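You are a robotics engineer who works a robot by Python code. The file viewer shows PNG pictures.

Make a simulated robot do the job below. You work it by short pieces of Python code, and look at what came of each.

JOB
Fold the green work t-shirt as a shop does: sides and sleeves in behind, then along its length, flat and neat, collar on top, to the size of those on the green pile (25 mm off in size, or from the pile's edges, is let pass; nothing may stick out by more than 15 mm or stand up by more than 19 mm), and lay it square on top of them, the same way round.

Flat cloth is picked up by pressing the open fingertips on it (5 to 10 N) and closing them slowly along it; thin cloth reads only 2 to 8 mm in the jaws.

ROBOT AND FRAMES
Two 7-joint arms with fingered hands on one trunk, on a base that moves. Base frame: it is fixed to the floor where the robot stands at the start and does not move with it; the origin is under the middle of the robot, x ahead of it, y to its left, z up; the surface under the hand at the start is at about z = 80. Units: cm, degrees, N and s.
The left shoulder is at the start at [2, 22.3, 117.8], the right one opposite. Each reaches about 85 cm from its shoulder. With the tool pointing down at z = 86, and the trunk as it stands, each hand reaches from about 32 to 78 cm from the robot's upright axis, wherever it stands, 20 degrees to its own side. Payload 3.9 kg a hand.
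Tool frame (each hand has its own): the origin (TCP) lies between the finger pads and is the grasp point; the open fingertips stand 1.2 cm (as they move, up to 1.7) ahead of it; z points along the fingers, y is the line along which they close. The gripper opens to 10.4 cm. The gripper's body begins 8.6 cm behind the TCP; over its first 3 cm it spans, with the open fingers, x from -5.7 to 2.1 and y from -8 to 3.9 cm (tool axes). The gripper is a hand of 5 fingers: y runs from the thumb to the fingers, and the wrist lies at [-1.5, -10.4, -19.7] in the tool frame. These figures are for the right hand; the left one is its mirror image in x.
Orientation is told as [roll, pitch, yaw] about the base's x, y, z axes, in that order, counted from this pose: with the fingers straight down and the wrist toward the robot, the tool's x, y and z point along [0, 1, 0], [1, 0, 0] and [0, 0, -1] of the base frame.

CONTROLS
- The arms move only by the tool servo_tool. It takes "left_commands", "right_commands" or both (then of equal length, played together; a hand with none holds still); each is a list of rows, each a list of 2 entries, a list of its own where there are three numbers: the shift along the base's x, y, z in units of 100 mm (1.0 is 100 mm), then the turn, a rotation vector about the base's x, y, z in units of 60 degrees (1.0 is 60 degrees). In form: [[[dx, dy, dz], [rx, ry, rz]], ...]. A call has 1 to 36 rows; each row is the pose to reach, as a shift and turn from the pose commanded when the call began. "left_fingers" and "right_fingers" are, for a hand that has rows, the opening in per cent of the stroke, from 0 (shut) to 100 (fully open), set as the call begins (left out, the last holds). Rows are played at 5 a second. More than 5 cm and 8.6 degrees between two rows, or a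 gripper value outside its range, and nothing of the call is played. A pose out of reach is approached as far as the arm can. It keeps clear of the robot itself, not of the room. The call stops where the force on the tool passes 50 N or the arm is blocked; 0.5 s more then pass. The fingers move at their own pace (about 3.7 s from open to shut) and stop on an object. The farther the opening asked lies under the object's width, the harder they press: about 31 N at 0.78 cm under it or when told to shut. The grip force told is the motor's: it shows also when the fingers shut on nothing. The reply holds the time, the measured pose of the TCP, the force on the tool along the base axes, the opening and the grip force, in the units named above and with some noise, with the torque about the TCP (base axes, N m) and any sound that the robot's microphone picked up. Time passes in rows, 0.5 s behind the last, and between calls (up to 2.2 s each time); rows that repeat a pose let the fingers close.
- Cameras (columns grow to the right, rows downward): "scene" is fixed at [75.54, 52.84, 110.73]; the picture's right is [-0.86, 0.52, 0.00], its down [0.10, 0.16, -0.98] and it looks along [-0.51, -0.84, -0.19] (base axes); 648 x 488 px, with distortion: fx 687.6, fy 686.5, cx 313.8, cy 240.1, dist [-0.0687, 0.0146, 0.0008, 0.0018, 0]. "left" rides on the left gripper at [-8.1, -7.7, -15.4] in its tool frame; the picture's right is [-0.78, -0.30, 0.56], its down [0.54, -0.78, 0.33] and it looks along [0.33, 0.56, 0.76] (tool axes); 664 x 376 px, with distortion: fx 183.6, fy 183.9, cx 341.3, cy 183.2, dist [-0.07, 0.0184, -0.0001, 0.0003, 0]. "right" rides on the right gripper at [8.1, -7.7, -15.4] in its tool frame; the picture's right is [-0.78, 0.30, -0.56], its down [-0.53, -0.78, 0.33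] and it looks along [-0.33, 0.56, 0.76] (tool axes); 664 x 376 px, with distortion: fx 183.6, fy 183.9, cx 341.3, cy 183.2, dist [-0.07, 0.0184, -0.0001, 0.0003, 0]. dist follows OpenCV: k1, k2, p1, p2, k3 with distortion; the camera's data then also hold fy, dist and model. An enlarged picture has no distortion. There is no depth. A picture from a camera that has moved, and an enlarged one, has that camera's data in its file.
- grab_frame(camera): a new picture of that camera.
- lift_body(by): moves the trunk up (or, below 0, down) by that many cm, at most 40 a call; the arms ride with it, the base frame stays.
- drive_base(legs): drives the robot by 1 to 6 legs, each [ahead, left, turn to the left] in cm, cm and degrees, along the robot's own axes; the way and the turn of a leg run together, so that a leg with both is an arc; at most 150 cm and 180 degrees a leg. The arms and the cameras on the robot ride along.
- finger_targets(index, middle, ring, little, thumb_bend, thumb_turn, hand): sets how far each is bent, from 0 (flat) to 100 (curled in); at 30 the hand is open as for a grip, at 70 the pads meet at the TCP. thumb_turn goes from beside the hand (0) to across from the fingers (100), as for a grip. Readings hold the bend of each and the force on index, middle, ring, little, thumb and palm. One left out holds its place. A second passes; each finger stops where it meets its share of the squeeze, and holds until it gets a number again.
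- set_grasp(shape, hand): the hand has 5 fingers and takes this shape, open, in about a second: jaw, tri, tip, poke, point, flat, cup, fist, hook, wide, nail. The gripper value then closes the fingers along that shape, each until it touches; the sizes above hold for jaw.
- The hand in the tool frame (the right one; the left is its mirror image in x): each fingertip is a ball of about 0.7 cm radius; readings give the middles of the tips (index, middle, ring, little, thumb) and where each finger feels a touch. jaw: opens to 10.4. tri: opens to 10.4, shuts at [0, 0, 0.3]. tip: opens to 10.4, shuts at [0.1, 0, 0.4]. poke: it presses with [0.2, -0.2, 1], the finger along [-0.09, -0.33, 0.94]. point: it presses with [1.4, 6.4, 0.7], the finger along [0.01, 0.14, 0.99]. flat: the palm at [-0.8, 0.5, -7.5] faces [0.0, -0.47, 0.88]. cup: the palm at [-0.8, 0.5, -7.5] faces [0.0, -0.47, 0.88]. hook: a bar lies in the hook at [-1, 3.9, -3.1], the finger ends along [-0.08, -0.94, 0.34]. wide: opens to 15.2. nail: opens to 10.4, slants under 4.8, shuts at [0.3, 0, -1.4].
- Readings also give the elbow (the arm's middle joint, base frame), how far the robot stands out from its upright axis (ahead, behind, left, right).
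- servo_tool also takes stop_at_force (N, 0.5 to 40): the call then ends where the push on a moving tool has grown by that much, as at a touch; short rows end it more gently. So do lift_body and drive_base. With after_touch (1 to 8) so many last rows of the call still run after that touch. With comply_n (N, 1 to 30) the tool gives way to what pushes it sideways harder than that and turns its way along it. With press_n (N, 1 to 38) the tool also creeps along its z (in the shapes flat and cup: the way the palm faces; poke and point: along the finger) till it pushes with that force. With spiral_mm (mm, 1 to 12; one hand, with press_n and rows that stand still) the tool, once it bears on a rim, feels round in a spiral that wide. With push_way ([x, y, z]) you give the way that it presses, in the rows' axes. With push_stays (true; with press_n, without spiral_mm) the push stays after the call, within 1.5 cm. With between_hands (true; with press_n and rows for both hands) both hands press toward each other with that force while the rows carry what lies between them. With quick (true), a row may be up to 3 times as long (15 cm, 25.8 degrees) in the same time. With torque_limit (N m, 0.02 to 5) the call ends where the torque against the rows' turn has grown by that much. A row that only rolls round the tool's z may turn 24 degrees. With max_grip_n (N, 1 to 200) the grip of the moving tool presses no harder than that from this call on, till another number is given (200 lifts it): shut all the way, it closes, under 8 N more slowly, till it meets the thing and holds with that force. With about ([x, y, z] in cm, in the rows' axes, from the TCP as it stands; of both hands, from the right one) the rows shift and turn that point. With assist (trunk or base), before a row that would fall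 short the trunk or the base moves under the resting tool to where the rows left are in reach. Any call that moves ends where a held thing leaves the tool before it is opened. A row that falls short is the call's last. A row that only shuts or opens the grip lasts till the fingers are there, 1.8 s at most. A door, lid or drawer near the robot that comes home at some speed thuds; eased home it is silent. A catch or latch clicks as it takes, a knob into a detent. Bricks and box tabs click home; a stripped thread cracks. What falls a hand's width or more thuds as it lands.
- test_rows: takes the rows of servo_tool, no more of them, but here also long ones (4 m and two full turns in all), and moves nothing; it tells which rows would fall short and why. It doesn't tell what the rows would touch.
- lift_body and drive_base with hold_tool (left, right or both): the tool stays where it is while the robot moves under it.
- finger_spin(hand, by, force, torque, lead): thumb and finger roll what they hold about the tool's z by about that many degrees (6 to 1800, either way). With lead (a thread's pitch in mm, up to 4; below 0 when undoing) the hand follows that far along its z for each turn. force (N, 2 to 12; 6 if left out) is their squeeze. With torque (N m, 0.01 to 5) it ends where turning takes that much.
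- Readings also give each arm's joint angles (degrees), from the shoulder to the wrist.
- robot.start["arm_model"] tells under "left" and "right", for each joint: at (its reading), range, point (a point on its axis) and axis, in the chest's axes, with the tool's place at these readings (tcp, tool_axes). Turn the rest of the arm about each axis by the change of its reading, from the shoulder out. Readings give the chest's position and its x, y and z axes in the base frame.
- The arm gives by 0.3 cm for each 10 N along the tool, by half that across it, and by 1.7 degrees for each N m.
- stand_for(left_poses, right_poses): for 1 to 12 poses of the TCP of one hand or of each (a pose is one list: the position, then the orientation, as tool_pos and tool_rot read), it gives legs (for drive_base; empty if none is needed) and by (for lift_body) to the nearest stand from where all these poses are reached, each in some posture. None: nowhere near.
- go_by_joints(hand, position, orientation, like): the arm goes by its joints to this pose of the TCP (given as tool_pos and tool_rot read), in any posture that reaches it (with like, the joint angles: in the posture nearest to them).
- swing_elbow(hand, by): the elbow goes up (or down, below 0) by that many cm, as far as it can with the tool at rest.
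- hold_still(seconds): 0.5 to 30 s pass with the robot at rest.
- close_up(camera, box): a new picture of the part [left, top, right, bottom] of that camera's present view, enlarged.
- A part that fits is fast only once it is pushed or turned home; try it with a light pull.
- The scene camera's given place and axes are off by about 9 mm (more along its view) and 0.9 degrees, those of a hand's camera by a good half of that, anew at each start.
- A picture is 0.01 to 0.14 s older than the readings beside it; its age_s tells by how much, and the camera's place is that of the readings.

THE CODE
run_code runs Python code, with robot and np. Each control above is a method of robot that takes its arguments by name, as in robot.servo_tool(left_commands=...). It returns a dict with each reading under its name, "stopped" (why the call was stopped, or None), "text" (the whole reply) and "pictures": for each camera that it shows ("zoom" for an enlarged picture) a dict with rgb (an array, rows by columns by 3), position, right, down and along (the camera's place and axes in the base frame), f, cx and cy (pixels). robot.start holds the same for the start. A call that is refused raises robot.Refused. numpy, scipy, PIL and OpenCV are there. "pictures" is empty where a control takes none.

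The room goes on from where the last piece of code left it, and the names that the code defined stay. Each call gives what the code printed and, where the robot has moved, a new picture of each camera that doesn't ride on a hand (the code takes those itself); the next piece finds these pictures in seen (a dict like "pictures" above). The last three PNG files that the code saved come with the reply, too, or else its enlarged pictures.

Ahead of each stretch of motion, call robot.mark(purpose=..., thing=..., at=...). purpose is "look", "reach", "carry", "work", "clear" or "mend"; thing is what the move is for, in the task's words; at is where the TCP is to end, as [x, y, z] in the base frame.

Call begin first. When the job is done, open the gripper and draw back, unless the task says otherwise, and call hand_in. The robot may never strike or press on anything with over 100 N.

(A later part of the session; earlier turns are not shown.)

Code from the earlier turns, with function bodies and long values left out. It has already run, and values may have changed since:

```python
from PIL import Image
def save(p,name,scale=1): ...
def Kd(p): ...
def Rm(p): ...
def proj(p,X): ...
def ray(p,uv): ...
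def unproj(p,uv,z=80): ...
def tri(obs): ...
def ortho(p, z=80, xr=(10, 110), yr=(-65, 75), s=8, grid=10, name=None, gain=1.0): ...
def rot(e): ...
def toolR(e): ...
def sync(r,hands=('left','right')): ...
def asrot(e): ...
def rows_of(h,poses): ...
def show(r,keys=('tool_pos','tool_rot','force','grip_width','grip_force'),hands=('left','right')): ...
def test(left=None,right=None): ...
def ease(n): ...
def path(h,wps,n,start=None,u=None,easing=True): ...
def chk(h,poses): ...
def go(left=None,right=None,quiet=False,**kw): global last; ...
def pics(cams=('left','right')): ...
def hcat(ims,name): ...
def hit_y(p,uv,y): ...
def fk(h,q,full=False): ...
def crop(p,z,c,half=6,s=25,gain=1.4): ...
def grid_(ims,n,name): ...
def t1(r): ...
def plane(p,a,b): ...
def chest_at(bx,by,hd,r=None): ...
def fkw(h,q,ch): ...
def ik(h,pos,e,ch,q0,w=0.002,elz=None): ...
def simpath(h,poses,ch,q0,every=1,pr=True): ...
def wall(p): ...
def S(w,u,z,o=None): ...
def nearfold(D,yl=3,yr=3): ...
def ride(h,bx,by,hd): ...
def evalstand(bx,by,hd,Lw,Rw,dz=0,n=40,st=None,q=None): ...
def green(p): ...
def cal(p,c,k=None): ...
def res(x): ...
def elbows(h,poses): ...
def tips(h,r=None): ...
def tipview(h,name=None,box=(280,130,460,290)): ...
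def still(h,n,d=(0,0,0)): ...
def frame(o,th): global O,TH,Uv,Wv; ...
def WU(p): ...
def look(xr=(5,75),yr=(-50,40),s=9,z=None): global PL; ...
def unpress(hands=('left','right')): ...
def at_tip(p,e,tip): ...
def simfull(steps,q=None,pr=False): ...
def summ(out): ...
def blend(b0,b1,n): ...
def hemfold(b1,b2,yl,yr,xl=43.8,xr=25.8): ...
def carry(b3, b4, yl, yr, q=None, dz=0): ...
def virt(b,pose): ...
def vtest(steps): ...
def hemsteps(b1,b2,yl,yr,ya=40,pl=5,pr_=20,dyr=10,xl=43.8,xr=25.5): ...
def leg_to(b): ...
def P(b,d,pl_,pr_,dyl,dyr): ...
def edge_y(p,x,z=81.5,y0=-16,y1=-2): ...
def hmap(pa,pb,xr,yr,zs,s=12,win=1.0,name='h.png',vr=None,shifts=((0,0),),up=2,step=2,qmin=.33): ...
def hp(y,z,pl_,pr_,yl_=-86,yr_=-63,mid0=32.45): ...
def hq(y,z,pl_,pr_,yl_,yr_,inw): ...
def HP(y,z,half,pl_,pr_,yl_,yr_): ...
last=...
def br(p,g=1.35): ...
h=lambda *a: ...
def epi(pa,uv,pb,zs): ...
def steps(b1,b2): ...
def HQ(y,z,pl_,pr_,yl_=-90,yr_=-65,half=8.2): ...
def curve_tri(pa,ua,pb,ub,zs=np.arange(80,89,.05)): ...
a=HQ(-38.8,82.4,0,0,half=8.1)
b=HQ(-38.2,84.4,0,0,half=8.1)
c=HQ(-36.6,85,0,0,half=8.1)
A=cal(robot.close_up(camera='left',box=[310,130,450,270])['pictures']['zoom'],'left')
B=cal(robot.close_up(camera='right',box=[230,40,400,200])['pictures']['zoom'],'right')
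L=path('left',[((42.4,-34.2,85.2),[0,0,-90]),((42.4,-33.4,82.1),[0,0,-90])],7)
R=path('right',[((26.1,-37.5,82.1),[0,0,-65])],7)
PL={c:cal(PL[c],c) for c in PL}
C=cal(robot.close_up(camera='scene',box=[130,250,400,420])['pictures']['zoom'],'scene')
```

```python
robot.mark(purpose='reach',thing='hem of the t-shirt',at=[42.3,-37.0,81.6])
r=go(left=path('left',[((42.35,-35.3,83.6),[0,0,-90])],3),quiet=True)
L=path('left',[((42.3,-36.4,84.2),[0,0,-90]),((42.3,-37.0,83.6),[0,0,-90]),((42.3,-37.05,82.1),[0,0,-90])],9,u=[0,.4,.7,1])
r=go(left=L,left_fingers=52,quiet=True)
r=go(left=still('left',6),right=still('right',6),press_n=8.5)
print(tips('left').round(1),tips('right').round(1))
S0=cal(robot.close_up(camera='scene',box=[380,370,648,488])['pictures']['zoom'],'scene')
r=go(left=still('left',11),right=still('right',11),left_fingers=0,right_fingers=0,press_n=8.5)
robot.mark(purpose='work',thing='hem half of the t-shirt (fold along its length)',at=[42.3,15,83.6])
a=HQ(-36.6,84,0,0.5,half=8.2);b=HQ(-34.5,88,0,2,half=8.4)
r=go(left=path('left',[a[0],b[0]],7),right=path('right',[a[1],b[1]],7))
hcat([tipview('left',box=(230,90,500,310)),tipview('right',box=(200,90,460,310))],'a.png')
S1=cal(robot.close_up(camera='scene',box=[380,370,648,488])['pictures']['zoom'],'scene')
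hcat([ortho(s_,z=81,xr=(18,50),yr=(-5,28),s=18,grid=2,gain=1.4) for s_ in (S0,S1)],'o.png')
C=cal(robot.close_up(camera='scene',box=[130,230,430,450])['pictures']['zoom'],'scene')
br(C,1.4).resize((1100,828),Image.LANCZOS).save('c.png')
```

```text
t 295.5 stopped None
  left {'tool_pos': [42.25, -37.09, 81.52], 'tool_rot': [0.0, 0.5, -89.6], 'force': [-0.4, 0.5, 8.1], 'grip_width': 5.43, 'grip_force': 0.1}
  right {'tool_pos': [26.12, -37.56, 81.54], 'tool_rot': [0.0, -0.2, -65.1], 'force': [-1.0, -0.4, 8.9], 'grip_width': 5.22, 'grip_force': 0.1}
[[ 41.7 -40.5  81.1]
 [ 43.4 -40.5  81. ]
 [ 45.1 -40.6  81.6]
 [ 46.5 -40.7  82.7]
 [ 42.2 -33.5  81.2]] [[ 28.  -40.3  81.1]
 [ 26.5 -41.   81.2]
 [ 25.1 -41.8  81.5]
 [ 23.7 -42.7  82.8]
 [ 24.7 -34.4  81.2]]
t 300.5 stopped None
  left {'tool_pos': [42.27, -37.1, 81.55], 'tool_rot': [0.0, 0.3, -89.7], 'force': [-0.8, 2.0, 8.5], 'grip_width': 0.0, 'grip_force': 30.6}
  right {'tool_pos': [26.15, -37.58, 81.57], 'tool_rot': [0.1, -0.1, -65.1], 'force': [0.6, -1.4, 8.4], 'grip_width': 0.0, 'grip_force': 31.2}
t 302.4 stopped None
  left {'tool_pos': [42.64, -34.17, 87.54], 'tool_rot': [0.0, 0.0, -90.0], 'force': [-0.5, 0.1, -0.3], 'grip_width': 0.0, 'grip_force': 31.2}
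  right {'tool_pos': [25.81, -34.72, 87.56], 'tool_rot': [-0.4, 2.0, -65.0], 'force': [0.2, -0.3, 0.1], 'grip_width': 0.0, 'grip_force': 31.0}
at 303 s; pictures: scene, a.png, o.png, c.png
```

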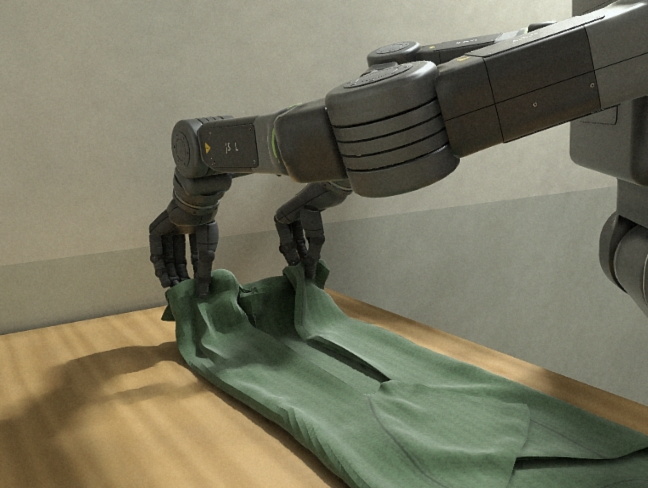

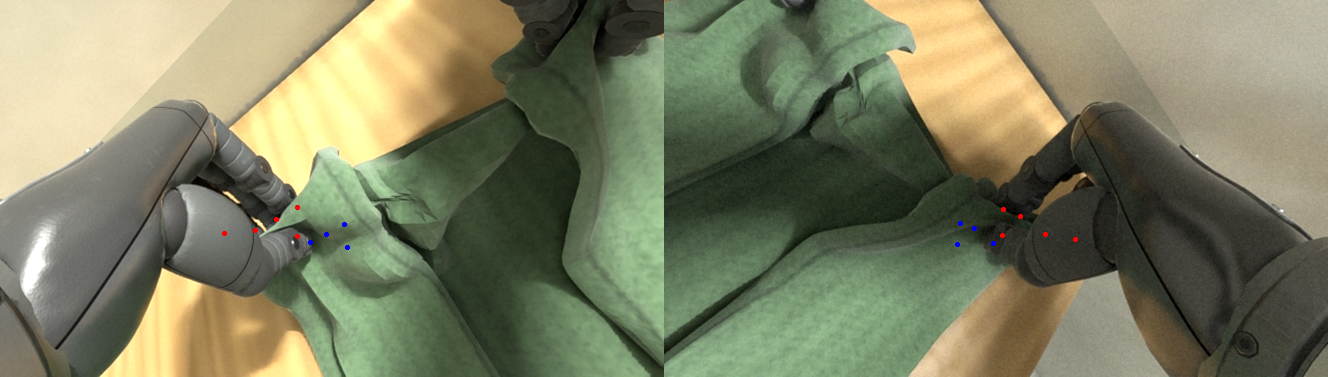

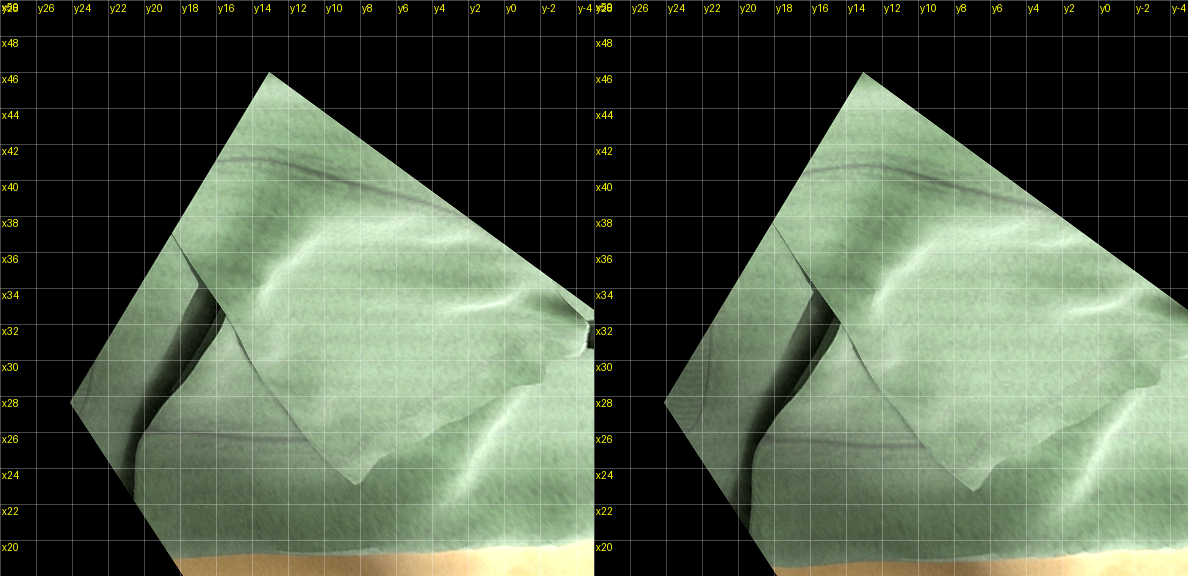

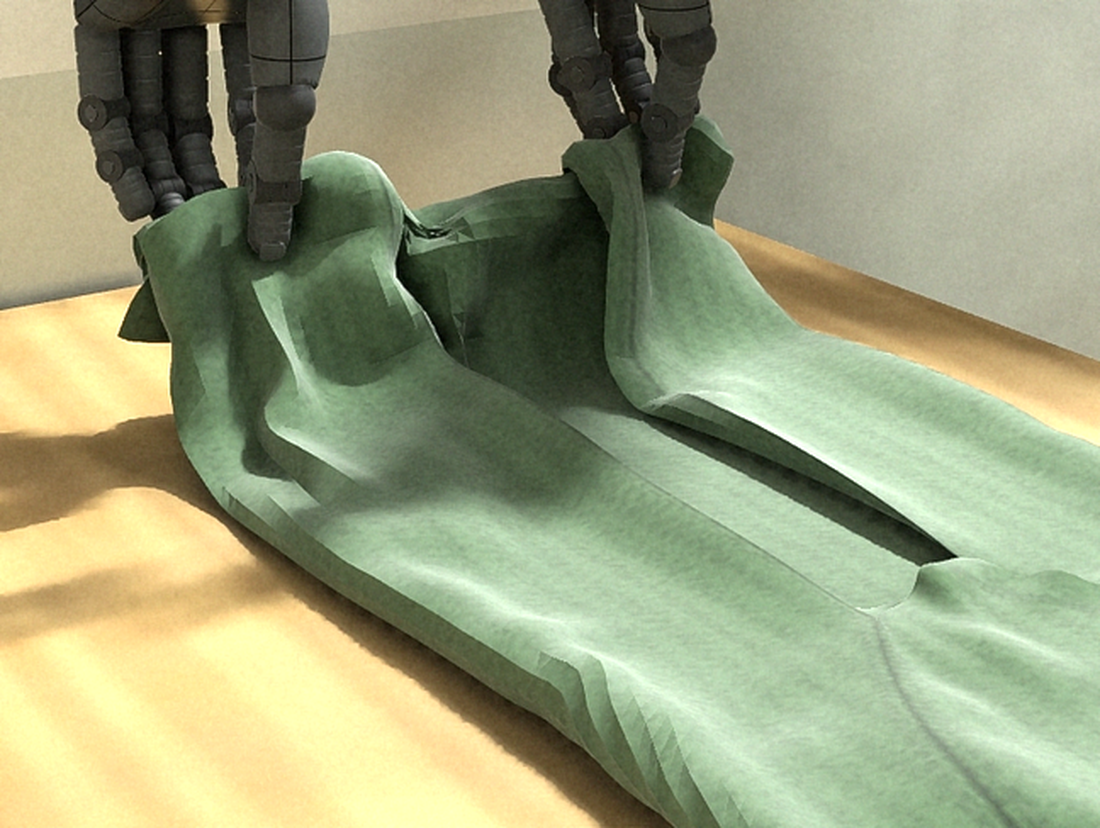

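```python
def HQ(y,z,pl_,pr_,yl_=-90,yr_=-65,half=8.4):
    m=34.25+(y+37.4)*(-0.027)
    return (np.array([m+half,y+0.25,z]),[0,pl_,yl_]),(np.array([m-half,y-0.25,z]),[0,pr_,yr_])
b1=tuple(last['robot x, y, heading'])
def steps(b1,b2):
    st=[(b1,)+HQ(-34.5,88,0,2),(b1,)+HQ(-27,95.5,0,6),(b1,)+HQ(-16,101,0,12),(b1,)+HQ(-6.5,100,0,12)]
    st+=[(b,)+HQ(-6.5,100,0,12) for b in blend(b1,b2,3)]
    st+=[(b2,)+HQ(1.5,92,0,8),(b2,)+HQ(7,86.5,0,3),(b2,)+HQ(10.5,83.3,0,0),(b2,)+HQ(17,82.8,0,0),(b2,)+HQ(24,82.5,0,0)]
    return st
for b2 in [(-13,10.5,4),(-13,8,0),(-13,10.5,-8),(-11,6,4),(-12,8,-5),(-11,4,8)]:
    st=steps(b1,b2);o,q=simfull(st);print(b2,summ(o));print('    ',vtest(st)[:250])
```

```text
(-13, 10.5, 4)  l err 0.1 marg [80, 0, 60, 15, 50, 45, 96] r err 0.0 marg [73, 3, 39, 18, 84, 4, 7] wall 11.3 elz 109
     every row is in reach
(-13, 8, 0)  l err 0.0 marg [85, 16, 67, 25, 60, 45, 98] r err 2.0 marg [73, 0, 39, 23, 83, 0, 10] wall 11.3 elz 106
     right hand would fall short: row 12 (row 12: the arm would meet the robot's body; short by 3.1 cm and 0.0 degrees; no clear posture reaches the last pose from here; it does with the base 7.1 cm ahead and 7.1 to the left; it does with the tool turned 
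(-13, 10.5, -8)  l err 0.0 marg [86, 26, 67, 25, 60, 47, 105] r err 3.1 marg [73, 0, 39, 27, 85, 0, 16] wall 11.3 elz 105
     right hand would fall short: row 12 (row 12: joint 2, 6 at its end (1 is at the shoulder); short by 4.7 cm and 0.0 degrees; no clear posture reaches the last pose from here; it does with the base 7.1 cm ahead and 7.1 to the left; it does with the too
(-11, 6, 4)  l err 0.0 marg [86, 17, 67, 25, 60, 45, 97] r err 1.9 marg [73, 0, 39, 18, 80, 0, 4] wall 11.3 elz 107
     right hand would fall short: row 12 (row 12: the arm would meet the robot's body; short by 2.9 cm and 0.0 degrees; no clear posture reaches the last pose from here; it does with the base 7.1 cm ahead and 7.1 to the left; it does with the tool turned 
(-12, 8, -5)  l err 0.0 marg [86, 27, 67, 25, 59, 47, 102] r err 3.8 marg [73, 0, 39, 25, 84, 0, 12] wall 11.3 elz 105
     right hand would fall short: row 12 (row 12: the arm would meet the robot's body; short by 5.5 cm and 0.0 degrees; no clear posture reaches the last pose from here; it does with the base 7.1 cm ahead and 7.1 to the left; it does with the tool turned 
(-11, 4, 8)  l err 0.0 marg [86, 13, 67, 25, 60, 42, 91] r err 1.9 marg [73, 0, 39, 17, 78, 0, 1] wall 11.3 elz 107
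     right hand would fall short: row 12 (row 12: the arm would meet the robot's body; short by 2.8 cm and 0.0 degrees; no clear posture reaches the last pose from here; it does with the base 7.1 cm ahead and 7.1 to the left; it does with the tool turned
at 303 s; pictures: scene
```

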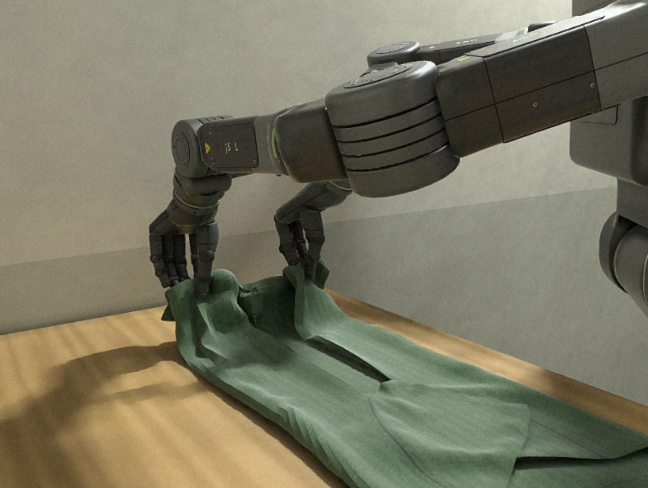

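```python
W=[HQ(-27,95.5,0,6),HQ(-16,101,0,12),HQ(-9,100.8,0,12),HQ(-4,98,0,12)]
L=path('left',[w[0] for w in W],20);R=path('right',[w[1] for w in W],20)
print(test(left=L,right=R)['text'][:60]);o=elbows('right',R)
r=go(left=L,right=R)
look(xr=(12,55),yr=(-30,30),s=11)
C=cal(robot.close_up(camera='scene',box=[200,130,648,488])['pictures']['zoom'],'scene')
br(C,1.4).resize((1100,828),Image.LANCZOS).save('c.png')
```

```text
every row is in reach
left fingertips at the last pose, as n
right err 0.00 min wall 11.4 min elbow z 117.7 end elbow [ 15.  -29.  121.1] q [  94.  -11.  -92.  108.   78. -108.  146.]
t 307.8 stopped None
  left {'tool_pos': [41.82, -3.67, 97.54], 'tool_rot': [-0.1, 0.0, -90.0], 'force': [-0.3, 0.0, -0.2], 'grip_width': 0.0, 'grip_force': 30.6}
  right {'tool_pos': [24.96, -4.06, 97.59], 'tool_rot': [-0.2, 12.3, -65.1], 'force': [-0.1, -0.6, 0.0], 'grip_width': 0.0, 'grip_force': 30.9}
at 308 s; pictures: scene, g.png, o.png, c.png
```

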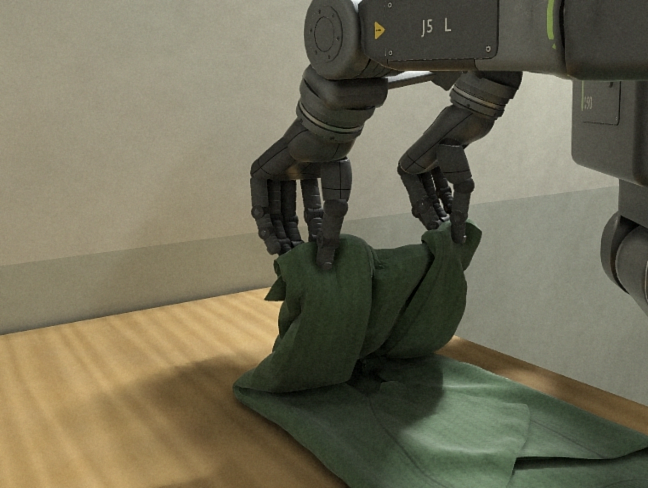

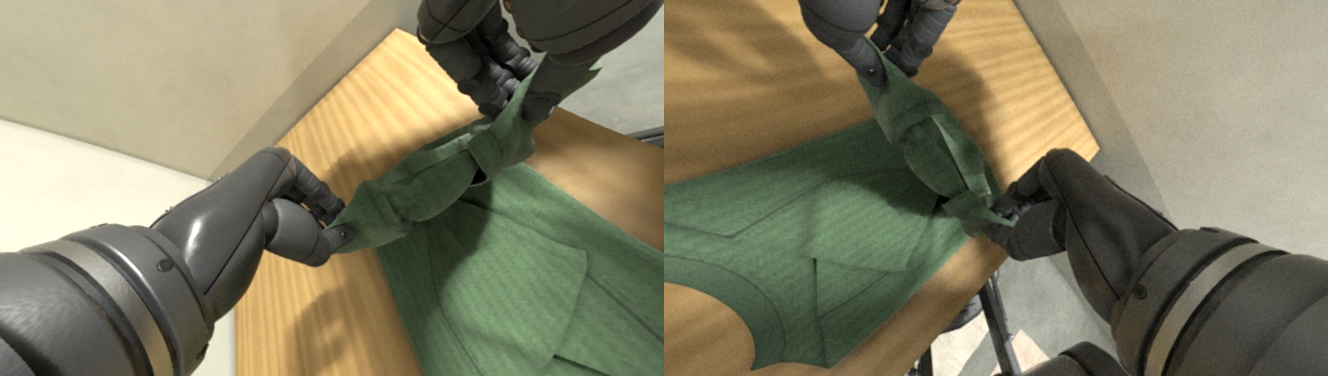

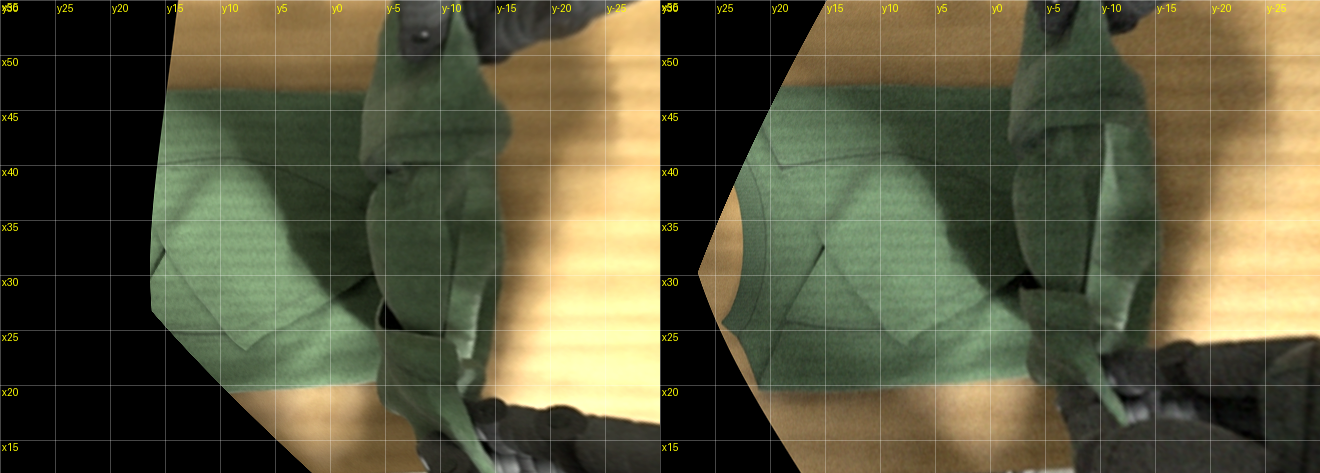

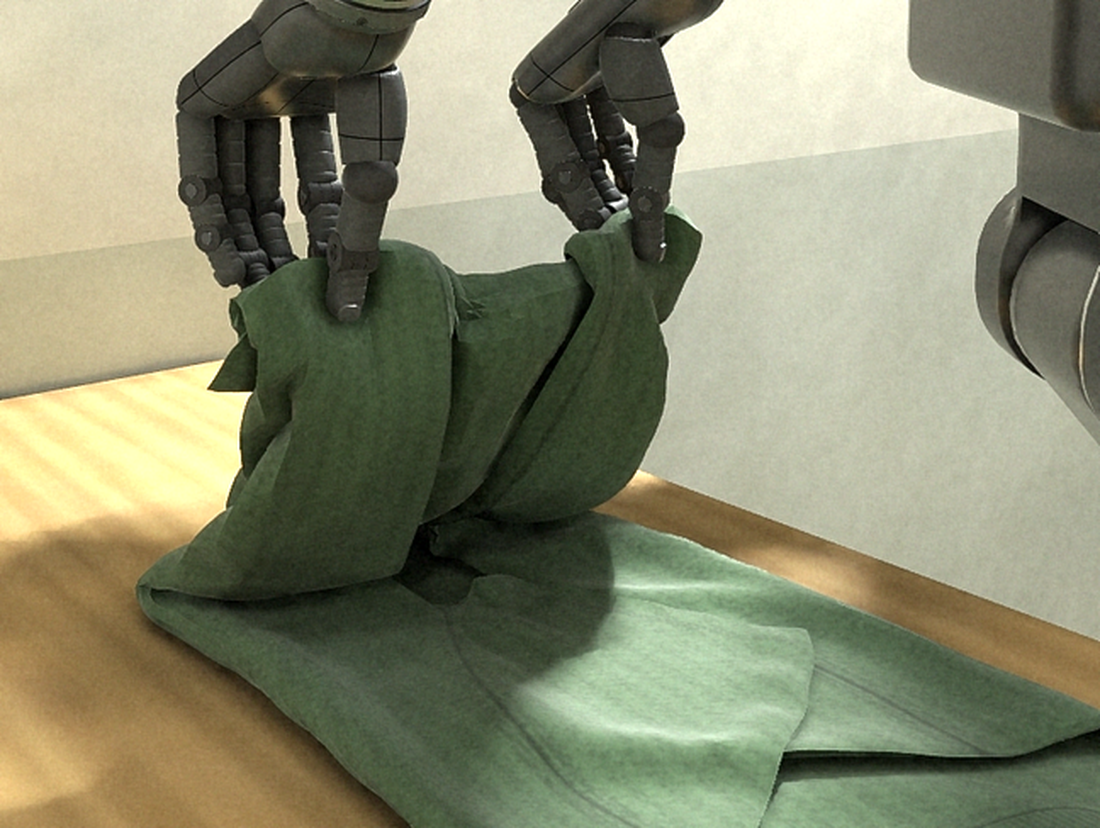

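```python
leg=leg_to((-13,10.3,3.5));print(leg)
r=robot.drive_base(legs=[leg],hold_tool='both');last=r;sync(r);show(r);print(r['robot x, y, heading'],r['left_joint angles'],r['right_joint angles'])
W=[HQ(1.5,92.3,0,8),HQ(6.5,86.8,0,3),HQ(9.0,83.8,0,0)]
L=path('left',[w[0] for w in W],12);R=path('right',[w[1] for w in W],12)
t=test(left=L,right=R)['text'];print(t[:200])
if not r['stopped'] and t.startswith('every'):
    r=go(left=L,right=R)
look(xr=(12,55),yr=(-25,30),s=12,z=81.5)
C=cal(robot.close_up(camera='scene',box=[200,230,648,488])['pictures']['zoom'],'scene')
br(C,1.4).resize((1100,828),Image.LANCZOS).save('c.png')
```

```text
[-11.691299129287462, 4.951094212791283, 40.2]
t 315.1 stopped None
  left {'tool_pos': [41.87, -3.37, 97.5], 'tool_rot': [0.1, 0.1, -89.6], 'force': [-0.1, 0.2, -0.4], 'grip_width': 0.0, 'grip_force': 31.3}
  right {'tool_pos': [25.02, -3.88, 97.55], 'tool_rot': [-0.1, 12.3, -64.2], 'force': [0.1, -0.6, -0.1], 'grip_width': 0.0, 'grip_force': 31.1}
[-13.12, 10.39, 3.9] [83.8, -13.5, -73.3, 32.6, 99.4, -69.8, -53.7] [99.9, 38.6, -100.8, 123.7, 81.1, -103.8, 151.9]
every row is in reach
left fingertips at the last pose, as now bent (base frame): [[40.7, 9.3, 83.5], [42.5, 9.5, 83.5], [44.1, 9.6, 83.8], [45.5, 9.3, 85.1], [41.1, 11.0, 83.7]]
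right fingertips at t
t 318.0 stopped None
  left {'tool_pos': [41.32, 9.34, 83.88], 'tool_rot': [0.1, 0.0, -90.1], 'force': [-0.5, -0.7, 1.1], 'grip_width': 0.0, 'grip_force': 30.8}
  right {'tool_pos': [24.53, 8.82, 83.84], 'tool_rot': [0.0, 0.2, -64.9], 'force': [0.2, -1.1, 0.6], 'grip_width': 0.0, 'grip_force': 31.5}
at 318 s; pictures: scene, g.png, o.png, c.png
```

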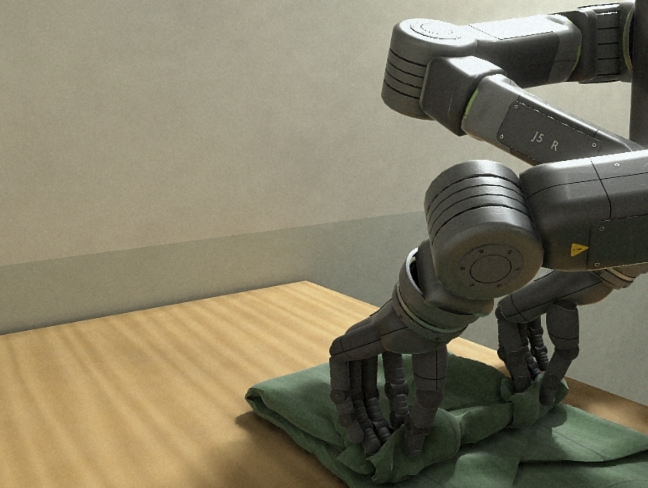

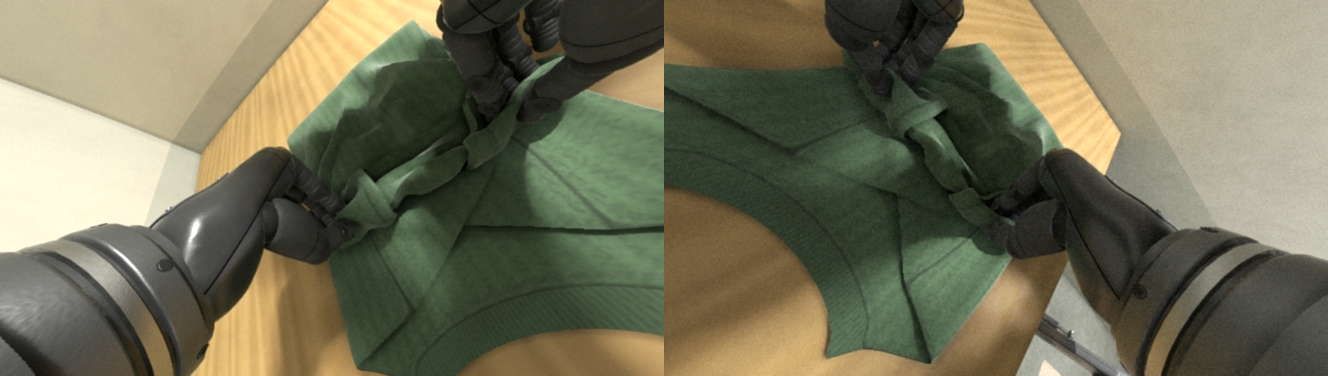

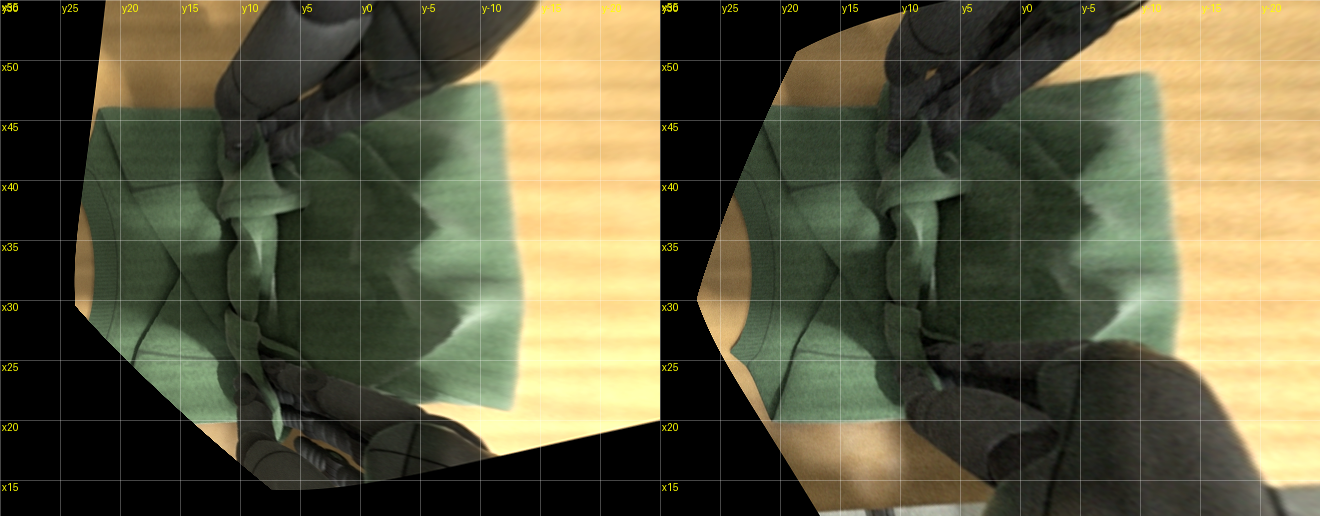

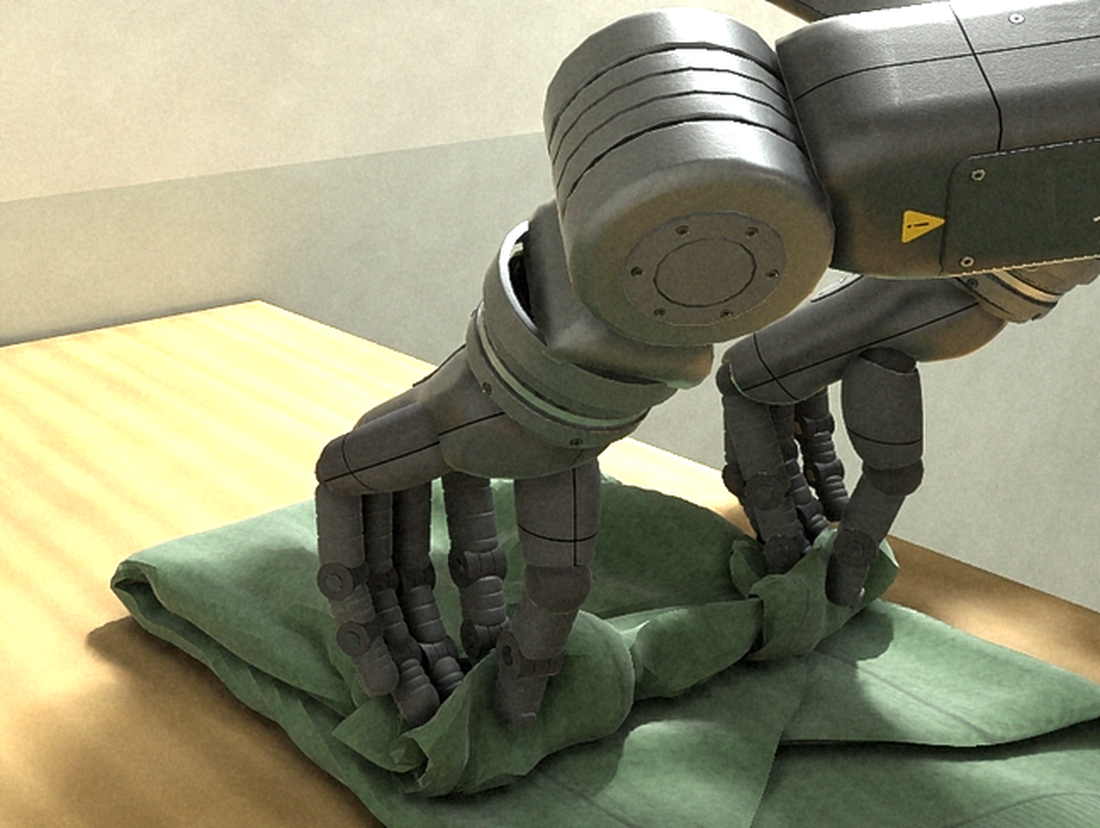

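```python
robot.mark(purpose='work',thing='hem of the t-shirt (unroll it)',at=[41.2,16,83.2])
W=[HQ(11.5,83.7,0,0),HQ(16,83.2,0,0)]
L=path('left',[w[0] for w in W],12,easing=False);R=path('right',[w[1] for w in W],12,easing=False)
r=go(left=L,right=R,left_fingers=30,right_fingers=30)
look(xr=(12,55),yr=(-20,30),s=13,z=81.5)
C=cal(robot.close_up(camera='scene',box=[200,280,648,488])['pictures']['zoom'],'scene')
br(C,1.5).resize((1100,828),Image.LANCZOS).save('c.png')
```

```text
t 321.7 stopped None
  left {'tool_pos': [41.15, 16.44, 83.22], 'tool_rot': [0.1, 0.0, -90.1], 'force': [-0.4, -0.3, -0.3], 'grip_width': 3.09, 'grip_force': 0.0}
  right {'tool_pos': [24.37, 15.82, 83.2], 'tool_rot': [0.0, 0.1, -65.0], 'force': [0.1, -0.6, 0.3], 'grip_width': 3.03, 'grip_force': 0.0}
at 323 s; pictures: scene, g.png, o.png, c.png
```

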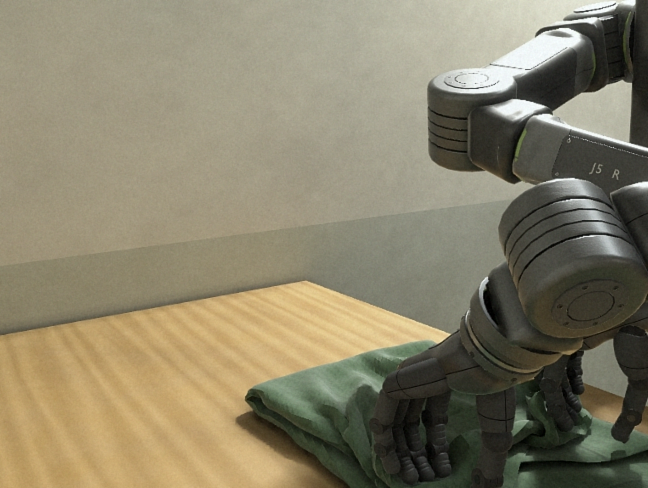

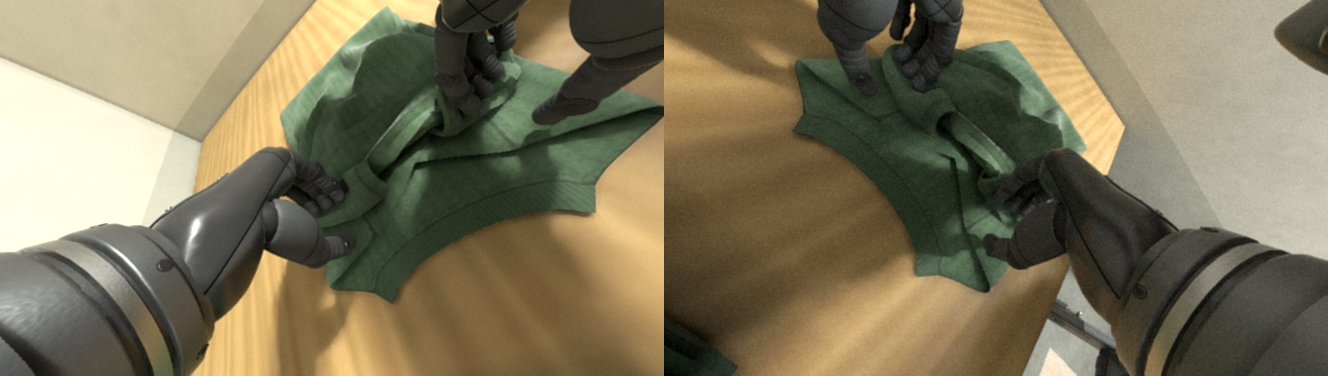

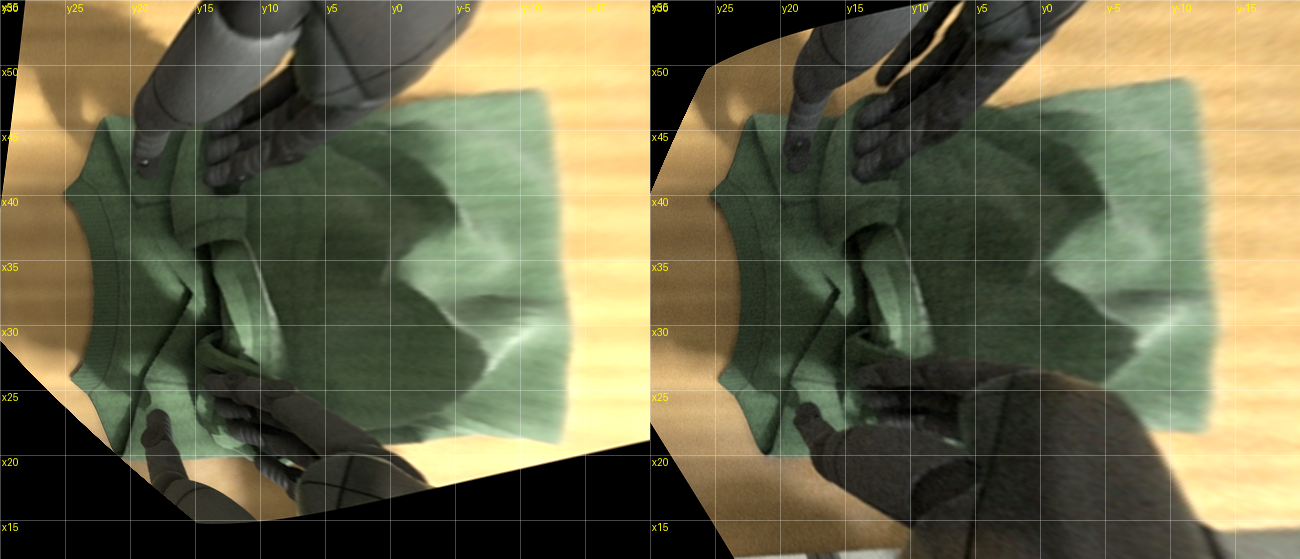

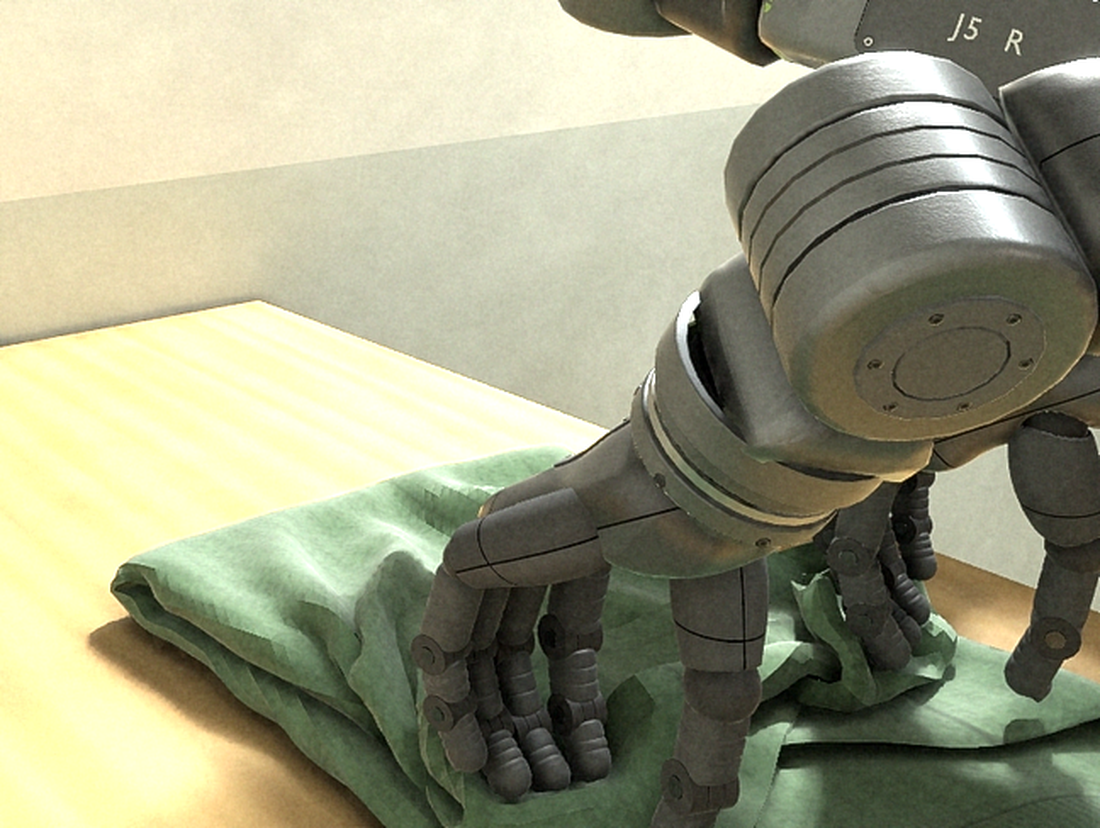

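```python
A=cal(robot.close_up(camera='left',box=[290,40,540,260])['pictures']['zoom'],'left')
B=cal(robot.close_up(camera='right',box=[190,20,420,250])['pictures']['zoom'],'right')
br(A,1.8).resize((1328,754),Image.LANCZOS).save('a.png');br(B,2.0).resize((1328,754),Image.LANCZOS).save('b.png')
Z,Q=hmap(A,B,(18,49),(2,26),np.arange(80,86,.15),s=13,win=1.0,up=2)
print(tips('left').round(1),tips('right').round(1))
```

```text
[[40.6 14.1 82.8]
 [42.2 14.1 82.8]
 [43.8 14.1 83.3]
 [45.5 13.8 84.4]
 [41.2 18.8 82.9]] [[25.9 14.  82.8]
 [24.4 13.3 82.8]
 [22.9 12.6 83.1]
 [21.5 11.7 84.4]
 [23.3 18.  82.9]]
at 323 s; pictures: a.png, b.png, h.png
```

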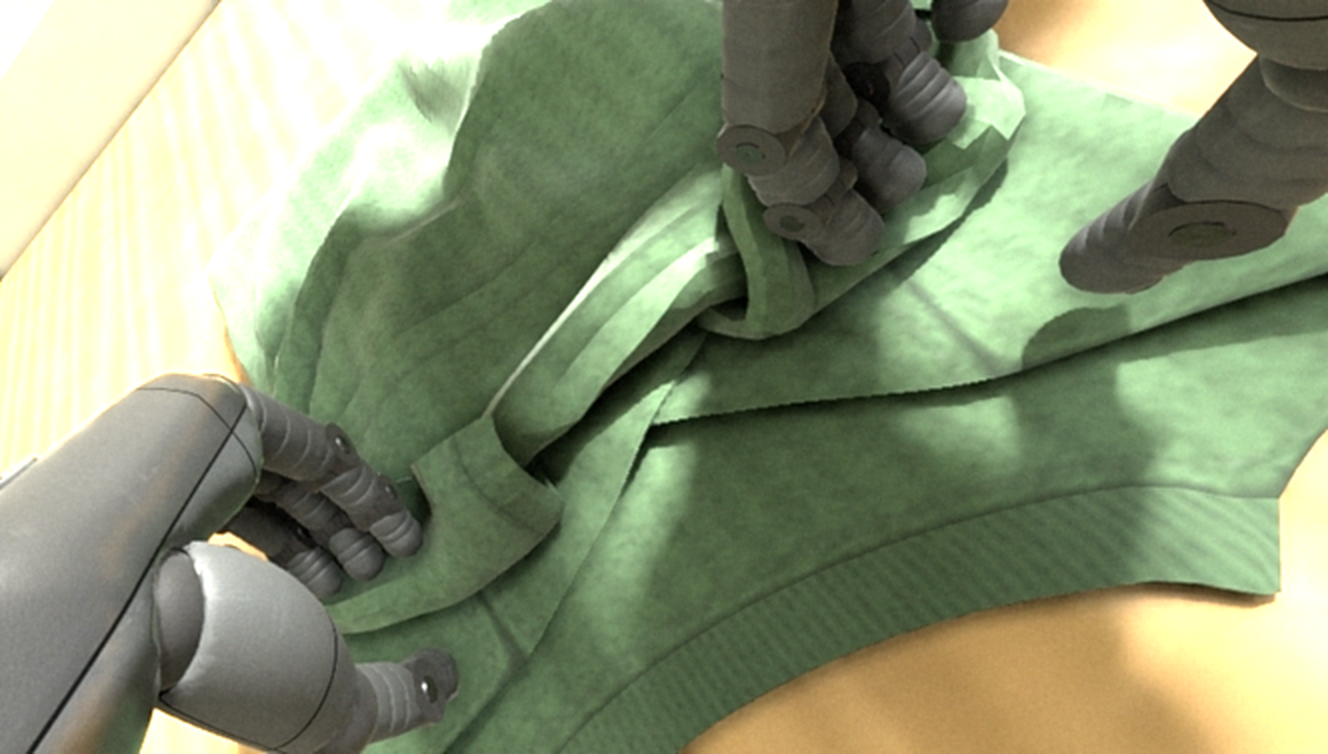

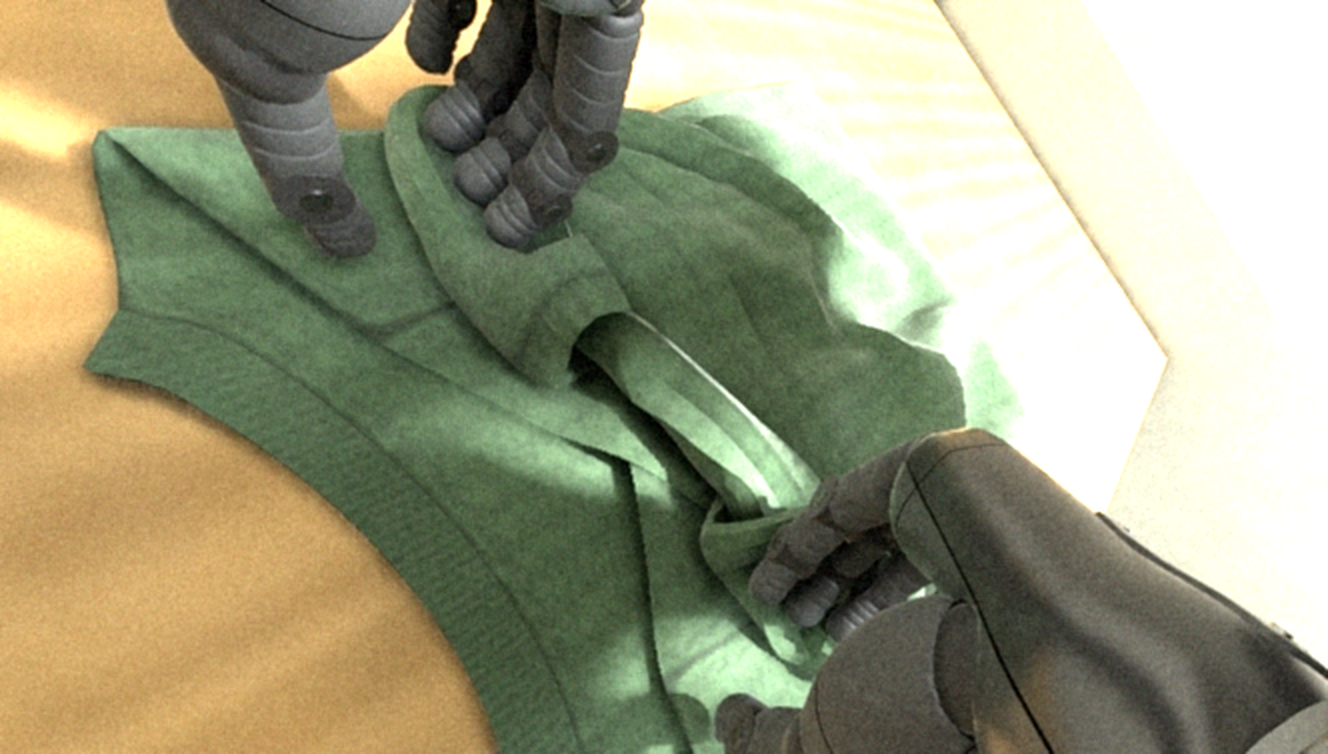

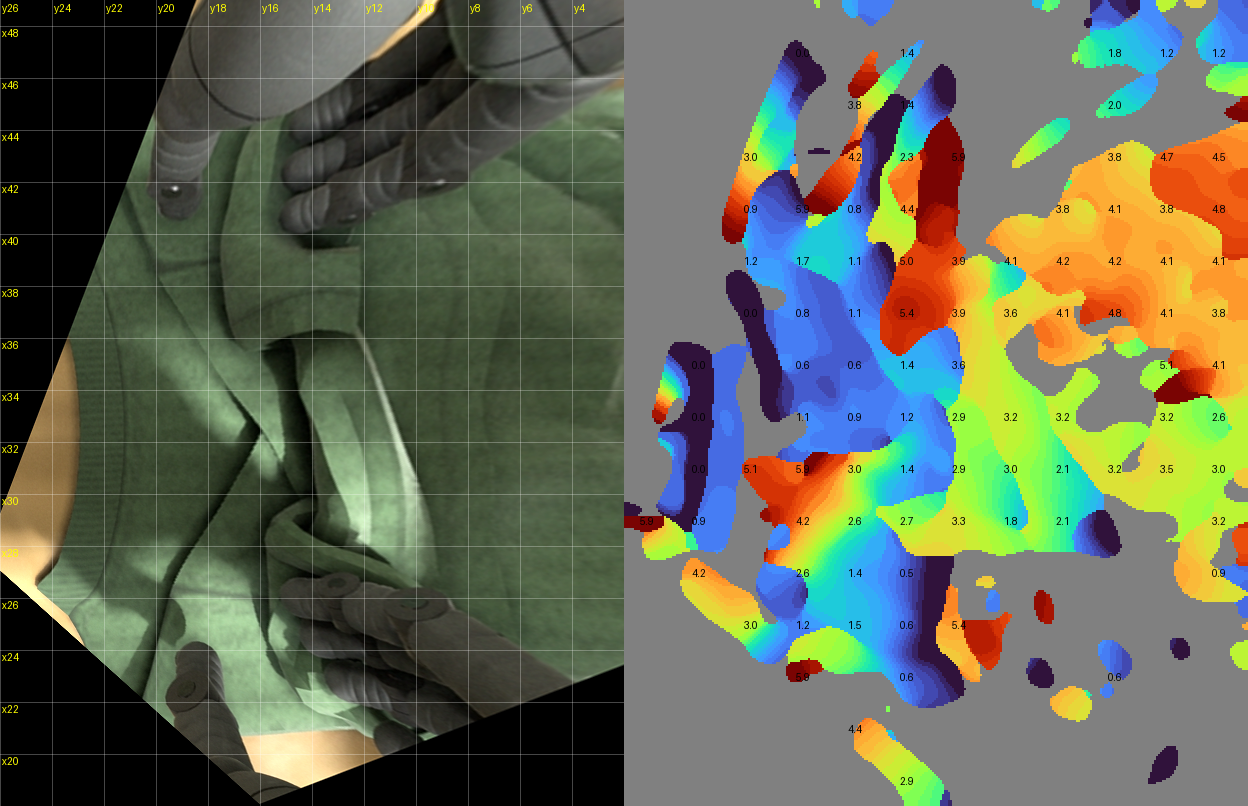

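```python
robot.mark(purpose='work',thing='hem of the t-shirt (unroll it)',at=[41,22.5,82.9])
W=[HQ(18,83.2,10,10),HQ(22.3,82.9,12,12)]
L=path('left',[w[0] for w in W],10,easing=False);R=path('right',[w[1] for w in W],10,easing=False)
t=test(left=L,right=R)['text'];print(t[:300])
if t.startswith('every'): r=go(left=L,right=R)
A=cal(robot.close_up(camera='left',box=[290,20,540,260])['pictures']['zoom'],'left')
B=cal(robot.close_up(camera='right',box=[190,10,420,250])['pictures']['zoom'],'right')
br(A,1.8).resize((1328,754),Image.LANCZOS).save('a.png');br(B,2.0).resize((1328,754),Image.LANCZOS).save('b.png')
PL=pics();PL={c:cal(PL[c],c) for c in PL}
hcat([ortho(PL[c],z=81.5,xr=(14,52),yr=(-18,30),s=14,grid=5,gain=1.5) for c in PL],'o.png')
print(tips('left').round(1),tips('right').round(1))
```

```text
every row is in reach
left fingertips at the last pose, as now bent (base frame): [[40.4, 20.6, 82.1], [42.1, 20.6, 82.1], [43.7, 20.5, 82.5], [45.2, 20.0, 83.6], [41.0, 25.2, 83.2]]
right fingertips at the last pose, as now bent (base frame): [[25.7, 20.4, 82.0], [24.1, 19.7, 82.0], [22.7, 18.9, 82
t 325.4 stopped None
  left {'tool_pos': [40.96, 22.73, 82.88], 'tool_rot': [0.0, 11.6, -90.2], 'force': [-0.6, 0.1, 0.0], 'grip_width': 3.09, 'grip_force': 0.1}
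  right {'tool_pos': [24.23, 22.09, 82.87], 'tool_rot': [-0.1, 11.9, -65.0], 'force': [-0.1, -0.5, -0.1], 'grip_width': 3.03, 'grip_force': 0.1}
[[40.3 20.6 82. ]
 [42.  20.6 82. ]
 [43.6 20.5 82.5]
 [45.3 19.9 83.5]
 [41.  25.1 83.1]] [[25.7 20.4 82. ]
 [24.2 19.6 82. ]
 [22.8 18.9 82.3]
 [21.4 17.8 83.5]
 [23.2 24.3 83.1]]
at 325 s; pictures: scene, a.png, b.png, o.png
```

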